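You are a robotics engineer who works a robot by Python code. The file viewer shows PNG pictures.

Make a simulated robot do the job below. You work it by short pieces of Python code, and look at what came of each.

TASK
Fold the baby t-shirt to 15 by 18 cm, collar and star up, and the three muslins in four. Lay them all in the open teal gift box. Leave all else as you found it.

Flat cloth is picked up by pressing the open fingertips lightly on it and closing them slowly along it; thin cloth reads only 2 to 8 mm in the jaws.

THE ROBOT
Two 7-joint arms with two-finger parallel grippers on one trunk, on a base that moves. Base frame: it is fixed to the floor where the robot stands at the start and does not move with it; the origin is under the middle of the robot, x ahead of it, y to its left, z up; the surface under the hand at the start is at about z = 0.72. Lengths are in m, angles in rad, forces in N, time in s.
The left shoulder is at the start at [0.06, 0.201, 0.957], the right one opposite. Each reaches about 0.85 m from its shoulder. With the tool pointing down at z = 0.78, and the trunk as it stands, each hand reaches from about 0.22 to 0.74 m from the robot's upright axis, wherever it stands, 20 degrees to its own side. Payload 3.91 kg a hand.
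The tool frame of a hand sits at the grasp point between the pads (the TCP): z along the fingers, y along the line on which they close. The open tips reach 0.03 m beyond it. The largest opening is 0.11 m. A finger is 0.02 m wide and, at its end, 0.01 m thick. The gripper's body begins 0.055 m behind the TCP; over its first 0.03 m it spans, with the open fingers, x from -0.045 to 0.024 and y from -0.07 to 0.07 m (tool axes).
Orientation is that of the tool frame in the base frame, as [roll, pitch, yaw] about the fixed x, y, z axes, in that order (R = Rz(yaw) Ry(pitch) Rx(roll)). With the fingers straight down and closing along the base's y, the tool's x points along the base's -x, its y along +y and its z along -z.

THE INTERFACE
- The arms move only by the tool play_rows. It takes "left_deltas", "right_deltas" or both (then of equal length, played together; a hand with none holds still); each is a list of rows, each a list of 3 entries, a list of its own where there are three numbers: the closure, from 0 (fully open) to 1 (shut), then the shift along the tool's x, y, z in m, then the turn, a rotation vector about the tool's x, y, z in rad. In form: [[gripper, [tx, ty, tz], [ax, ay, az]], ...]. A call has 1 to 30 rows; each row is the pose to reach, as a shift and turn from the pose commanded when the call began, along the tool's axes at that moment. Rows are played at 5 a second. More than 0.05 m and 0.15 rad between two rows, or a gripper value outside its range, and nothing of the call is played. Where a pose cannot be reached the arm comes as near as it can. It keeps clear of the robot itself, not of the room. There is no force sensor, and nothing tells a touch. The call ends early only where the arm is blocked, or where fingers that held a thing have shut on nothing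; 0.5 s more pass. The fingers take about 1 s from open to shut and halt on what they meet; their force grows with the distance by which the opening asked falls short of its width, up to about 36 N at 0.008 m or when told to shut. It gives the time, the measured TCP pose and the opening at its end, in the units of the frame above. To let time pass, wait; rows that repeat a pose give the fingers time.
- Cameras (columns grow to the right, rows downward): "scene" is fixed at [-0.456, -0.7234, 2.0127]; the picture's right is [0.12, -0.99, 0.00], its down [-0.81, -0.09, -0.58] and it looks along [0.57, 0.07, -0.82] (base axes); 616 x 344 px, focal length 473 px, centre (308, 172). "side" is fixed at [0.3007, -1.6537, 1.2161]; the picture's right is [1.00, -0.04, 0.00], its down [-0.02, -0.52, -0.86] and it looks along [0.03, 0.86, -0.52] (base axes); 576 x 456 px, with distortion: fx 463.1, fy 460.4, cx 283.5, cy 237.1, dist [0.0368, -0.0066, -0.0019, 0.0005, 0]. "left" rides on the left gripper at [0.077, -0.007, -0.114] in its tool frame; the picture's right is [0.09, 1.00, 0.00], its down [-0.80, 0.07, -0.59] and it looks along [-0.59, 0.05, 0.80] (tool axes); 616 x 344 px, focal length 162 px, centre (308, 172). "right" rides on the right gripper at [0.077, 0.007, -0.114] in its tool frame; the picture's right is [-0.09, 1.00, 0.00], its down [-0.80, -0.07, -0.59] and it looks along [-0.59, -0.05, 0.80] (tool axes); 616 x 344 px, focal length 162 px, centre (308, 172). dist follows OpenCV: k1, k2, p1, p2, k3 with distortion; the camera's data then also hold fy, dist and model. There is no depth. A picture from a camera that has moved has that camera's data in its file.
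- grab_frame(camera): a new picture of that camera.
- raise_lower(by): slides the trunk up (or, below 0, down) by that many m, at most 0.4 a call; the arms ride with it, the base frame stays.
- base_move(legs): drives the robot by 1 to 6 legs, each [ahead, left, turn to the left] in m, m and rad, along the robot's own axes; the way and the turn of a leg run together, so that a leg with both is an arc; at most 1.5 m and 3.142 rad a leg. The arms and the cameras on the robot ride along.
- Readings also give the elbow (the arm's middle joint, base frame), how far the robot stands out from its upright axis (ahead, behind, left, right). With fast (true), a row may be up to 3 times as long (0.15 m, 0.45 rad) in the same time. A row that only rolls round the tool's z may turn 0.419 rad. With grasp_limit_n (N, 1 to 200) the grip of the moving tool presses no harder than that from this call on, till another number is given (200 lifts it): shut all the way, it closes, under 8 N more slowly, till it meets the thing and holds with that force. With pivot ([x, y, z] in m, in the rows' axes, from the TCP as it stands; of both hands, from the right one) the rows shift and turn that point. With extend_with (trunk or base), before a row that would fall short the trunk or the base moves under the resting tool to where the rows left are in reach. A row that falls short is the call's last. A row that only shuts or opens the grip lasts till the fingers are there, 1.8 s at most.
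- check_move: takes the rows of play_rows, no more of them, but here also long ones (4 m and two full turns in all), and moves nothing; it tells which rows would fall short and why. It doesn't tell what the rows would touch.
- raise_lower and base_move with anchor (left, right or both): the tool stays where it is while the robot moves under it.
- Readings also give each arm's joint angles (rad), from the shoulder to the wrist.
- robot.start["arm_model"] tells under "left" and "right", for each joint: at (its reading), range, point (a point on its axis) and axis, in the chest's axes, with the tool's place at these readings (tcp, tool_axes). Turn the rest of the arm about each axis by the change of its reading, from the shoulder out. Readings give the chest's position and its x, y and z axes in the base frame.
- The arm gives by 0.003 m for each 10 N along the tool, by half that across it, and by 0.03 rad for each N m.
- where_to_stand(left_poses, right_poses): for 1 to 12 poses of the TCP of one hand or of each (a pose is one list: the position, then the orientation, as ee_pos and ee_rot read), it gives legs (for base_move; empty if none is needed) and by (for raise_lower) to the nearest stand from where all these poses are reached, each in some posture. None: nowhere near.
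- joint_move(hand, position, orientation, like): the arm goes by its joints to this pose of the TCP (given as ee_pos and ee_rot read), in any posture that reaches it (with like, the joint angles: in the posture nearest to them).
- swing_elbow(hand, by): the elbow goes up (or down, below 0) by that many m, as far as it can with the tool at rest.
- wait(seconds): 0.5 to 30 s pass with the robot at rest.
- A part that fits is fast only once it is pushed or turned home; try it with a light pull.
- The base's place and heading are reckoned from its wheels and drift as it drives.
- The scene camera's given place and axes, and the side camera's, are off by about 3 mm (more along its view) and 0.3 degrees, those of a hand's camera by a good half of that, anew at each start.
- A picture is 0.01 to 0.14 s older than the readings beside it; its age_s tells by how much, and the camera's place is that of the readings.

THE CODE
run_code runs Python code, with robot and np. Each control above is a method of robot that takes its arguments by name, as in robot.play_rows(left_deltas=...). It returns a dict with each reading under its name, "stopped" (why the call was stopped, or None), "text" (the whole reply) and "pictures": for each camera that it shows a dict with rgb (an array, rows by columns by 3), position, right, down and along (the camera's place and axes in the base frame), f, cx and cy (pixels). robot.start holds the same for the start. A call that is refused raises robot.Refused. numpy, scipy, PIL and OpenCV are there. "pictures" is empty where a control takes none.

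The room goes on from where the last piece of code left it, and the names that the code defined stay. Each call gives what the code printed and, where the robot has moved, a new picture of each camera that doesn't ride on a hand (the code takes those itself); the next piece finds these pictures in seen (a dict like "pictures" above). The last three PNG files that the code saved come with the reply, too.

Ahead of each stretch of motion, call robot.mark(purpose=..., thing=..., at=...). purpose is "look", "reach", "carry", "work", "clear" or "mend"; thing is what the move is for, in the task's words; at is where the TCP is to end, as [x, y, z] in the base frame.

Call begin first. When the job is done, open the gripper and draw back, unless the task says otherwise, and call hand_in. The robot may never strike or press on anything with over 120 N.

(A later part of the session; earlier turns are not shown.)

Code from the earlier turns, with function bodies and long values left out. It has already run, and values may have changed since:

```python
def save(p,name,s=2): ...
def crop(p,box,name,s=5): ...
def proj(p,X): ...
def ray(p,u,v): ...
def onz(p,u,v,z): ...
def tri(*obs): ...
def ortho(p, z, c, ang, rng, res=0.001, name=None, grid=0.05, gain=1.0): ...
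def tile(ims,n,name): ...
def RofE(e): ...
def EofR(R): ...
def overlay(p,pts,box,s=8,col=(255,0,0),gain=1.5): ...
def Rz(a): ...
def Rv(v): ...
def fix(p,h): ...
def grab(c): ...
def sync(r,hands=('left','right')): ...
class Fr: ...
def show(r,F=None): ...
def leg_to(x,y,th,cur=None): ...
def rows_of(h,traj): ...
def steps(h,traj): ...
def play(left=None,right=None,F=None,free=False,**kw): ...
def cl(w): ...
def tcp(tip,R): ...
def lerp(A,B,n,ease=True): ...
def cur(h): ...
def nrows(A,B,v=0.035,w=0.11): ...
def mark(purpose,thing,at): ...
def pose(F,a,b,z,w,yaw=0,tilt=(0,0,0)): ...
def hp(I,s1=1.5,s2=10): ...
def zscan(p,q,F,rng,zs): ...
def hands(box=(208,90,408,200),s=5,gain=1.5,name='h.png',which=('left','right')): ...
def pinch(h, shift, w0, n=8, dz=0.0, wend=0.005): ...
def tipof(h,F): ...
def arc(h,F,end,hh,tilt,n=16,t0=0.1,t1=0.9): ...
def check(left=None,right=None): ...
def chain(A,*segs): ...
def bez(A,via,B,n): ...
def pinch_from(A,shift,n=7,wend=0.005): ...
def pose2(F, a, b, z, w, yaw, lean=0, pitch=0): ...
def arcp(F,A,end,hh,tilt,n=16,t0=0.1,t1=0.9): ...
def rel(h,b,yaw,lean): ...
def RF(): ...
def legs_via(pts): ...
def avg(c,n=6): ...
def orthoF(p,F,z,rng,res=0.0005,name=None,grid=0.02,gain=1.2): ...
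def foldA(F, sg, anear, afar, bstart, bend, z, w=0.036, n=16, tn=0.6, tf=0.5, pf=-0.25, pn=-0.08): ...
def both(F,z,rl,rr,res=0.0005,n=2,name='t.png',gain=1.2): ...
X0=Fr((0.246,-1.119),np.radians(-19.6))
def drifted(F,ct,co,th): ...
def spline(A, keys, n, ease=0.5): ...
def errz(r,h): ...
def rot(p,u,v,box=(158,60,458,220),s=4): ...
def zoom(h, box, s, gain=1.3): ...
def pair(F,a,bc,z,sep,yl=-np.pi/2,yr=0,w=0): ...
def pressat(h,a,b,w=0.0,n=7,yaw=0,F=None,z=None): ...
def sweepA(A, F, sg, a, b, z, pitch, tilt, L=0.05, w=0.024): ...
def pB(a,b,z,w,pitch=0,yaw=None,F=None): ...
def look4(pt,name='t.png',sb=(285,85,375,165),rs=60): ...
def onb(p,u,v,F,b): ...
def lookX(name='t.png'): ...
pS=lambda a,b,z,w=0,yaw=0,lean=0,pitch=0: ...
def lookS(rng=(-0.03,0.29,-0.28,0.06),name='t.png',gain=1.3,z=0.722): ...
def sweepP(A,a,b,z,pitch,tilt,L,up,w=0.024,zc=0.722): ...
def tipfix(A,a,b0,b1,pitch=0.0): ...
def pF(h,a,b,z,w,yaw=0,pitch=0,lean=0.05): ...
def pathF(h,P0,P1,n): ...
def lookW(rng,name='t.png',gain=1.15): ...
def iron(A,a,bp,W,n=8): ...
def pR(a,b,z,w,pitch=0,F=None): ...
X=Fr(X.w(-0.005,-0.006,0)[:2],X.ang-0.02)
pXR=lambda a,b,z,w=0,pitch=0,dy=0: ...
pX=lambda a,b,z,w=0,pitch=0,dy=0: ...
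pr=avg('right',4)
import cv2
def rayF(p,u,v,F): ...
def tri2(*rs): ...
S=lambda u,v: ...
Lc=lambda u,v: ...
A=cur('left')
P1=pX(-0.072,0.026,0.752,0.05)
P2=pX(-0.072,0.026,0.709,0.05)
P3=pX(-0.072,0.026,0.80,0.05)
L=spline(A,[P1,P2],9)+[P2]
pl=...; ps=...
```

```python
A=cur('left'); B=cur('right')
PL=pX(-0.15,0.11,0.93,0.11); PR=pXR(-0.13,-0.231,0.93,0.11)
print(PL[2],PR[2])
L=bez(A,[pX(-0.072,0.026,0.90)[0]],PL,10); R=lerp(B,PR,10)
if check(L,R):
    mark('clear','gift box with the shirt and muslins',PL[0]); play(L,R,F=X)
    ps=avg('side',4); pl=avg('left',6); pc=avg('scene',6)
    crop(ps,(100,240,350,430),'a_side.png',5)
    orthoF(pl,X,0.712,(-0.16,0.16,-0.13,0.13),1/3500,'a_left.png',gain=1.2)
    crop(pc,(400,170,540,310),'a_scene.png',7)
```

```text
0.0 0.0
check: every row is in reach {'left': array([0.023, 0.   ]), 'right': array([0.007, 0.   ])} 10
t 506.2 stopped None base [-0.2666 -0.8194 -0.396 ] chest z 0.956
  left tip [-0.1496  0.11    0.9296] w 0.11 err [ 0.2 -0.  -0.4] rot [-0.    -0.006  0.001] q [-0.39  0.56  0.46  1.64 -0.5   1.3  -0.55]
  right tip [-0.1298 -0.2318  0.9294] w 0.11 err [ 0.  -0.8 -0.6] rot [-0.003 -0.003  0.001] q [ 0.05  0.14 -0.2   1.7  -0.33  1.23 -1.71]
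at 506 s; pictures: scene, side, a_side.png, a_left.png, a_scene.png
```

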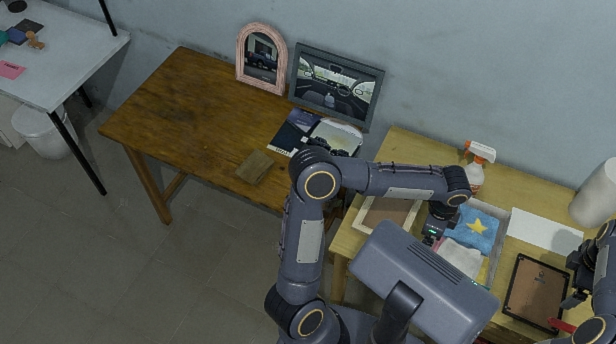

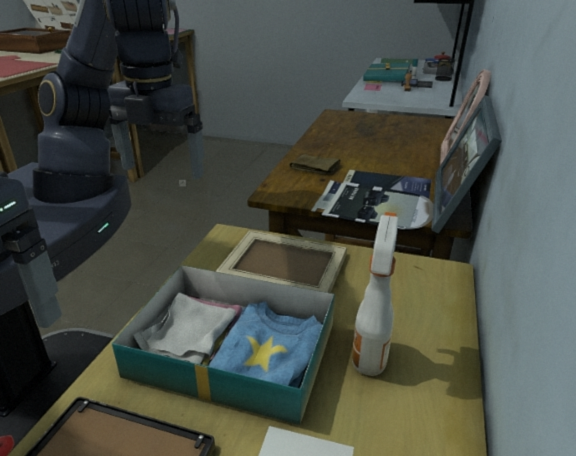

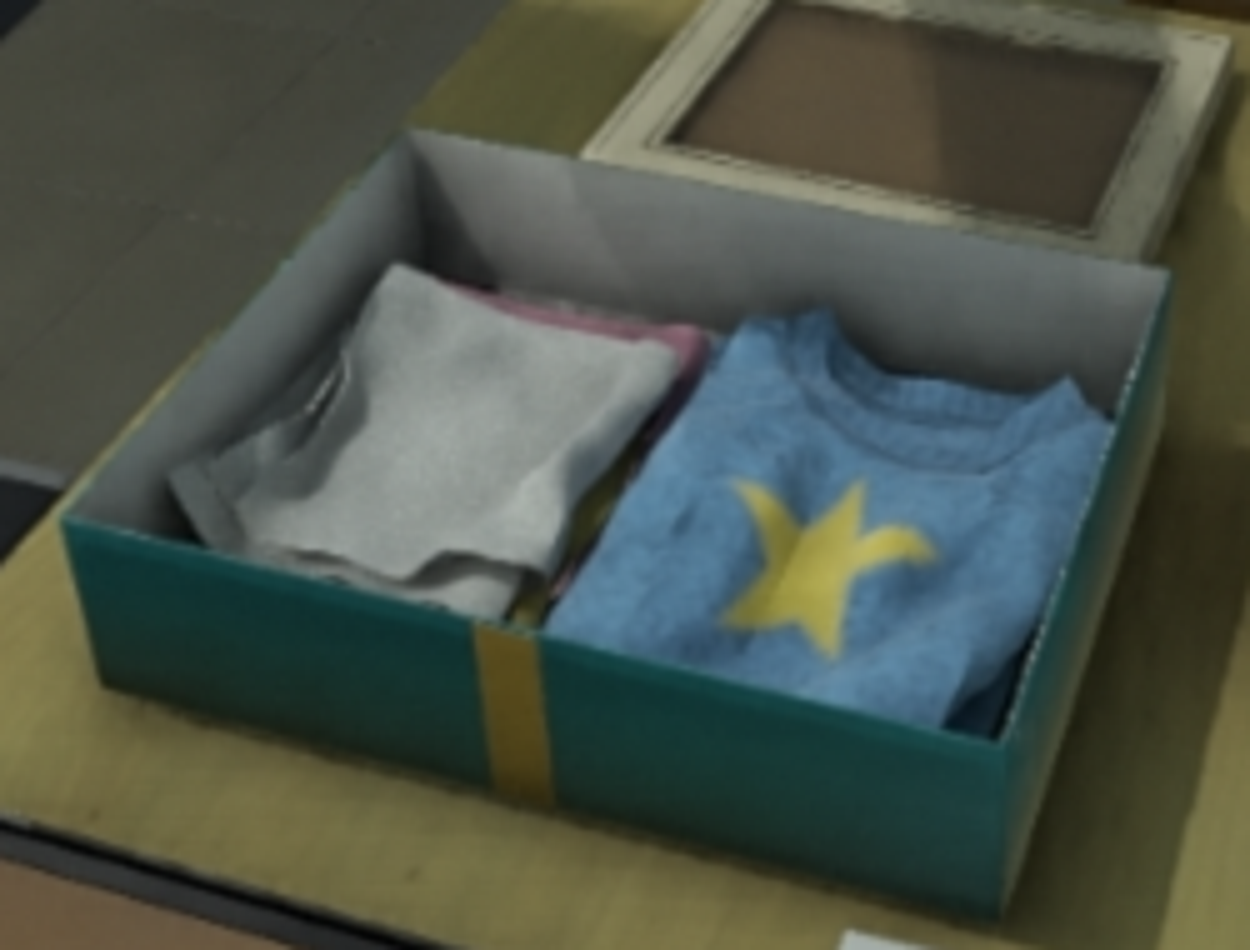

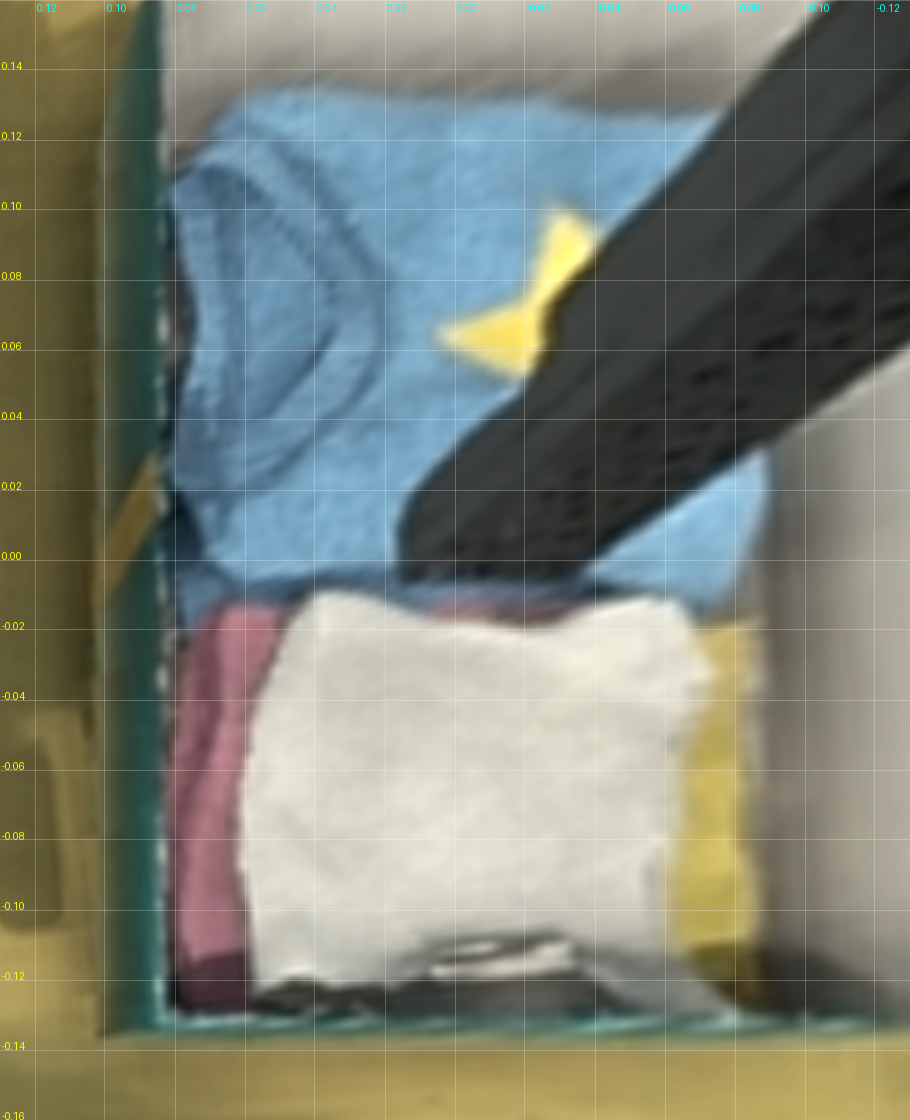

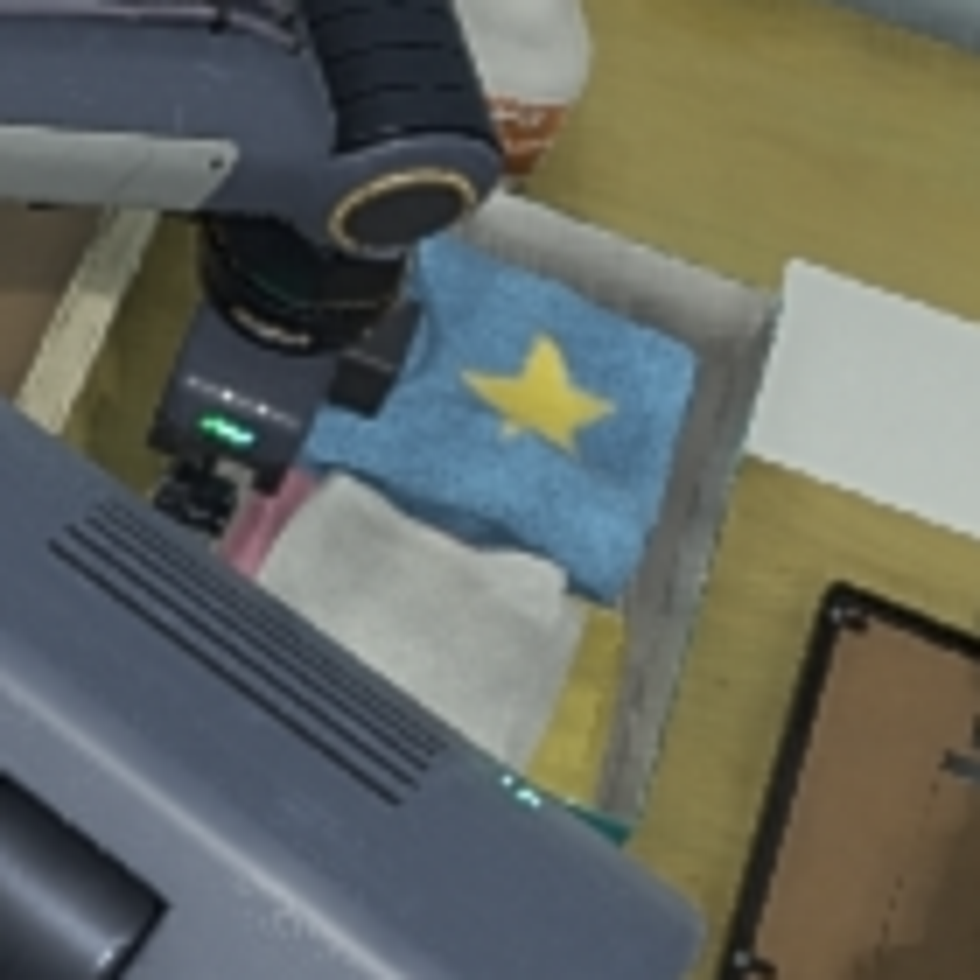

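Request:
hand_in()

```text
Handed in.
```

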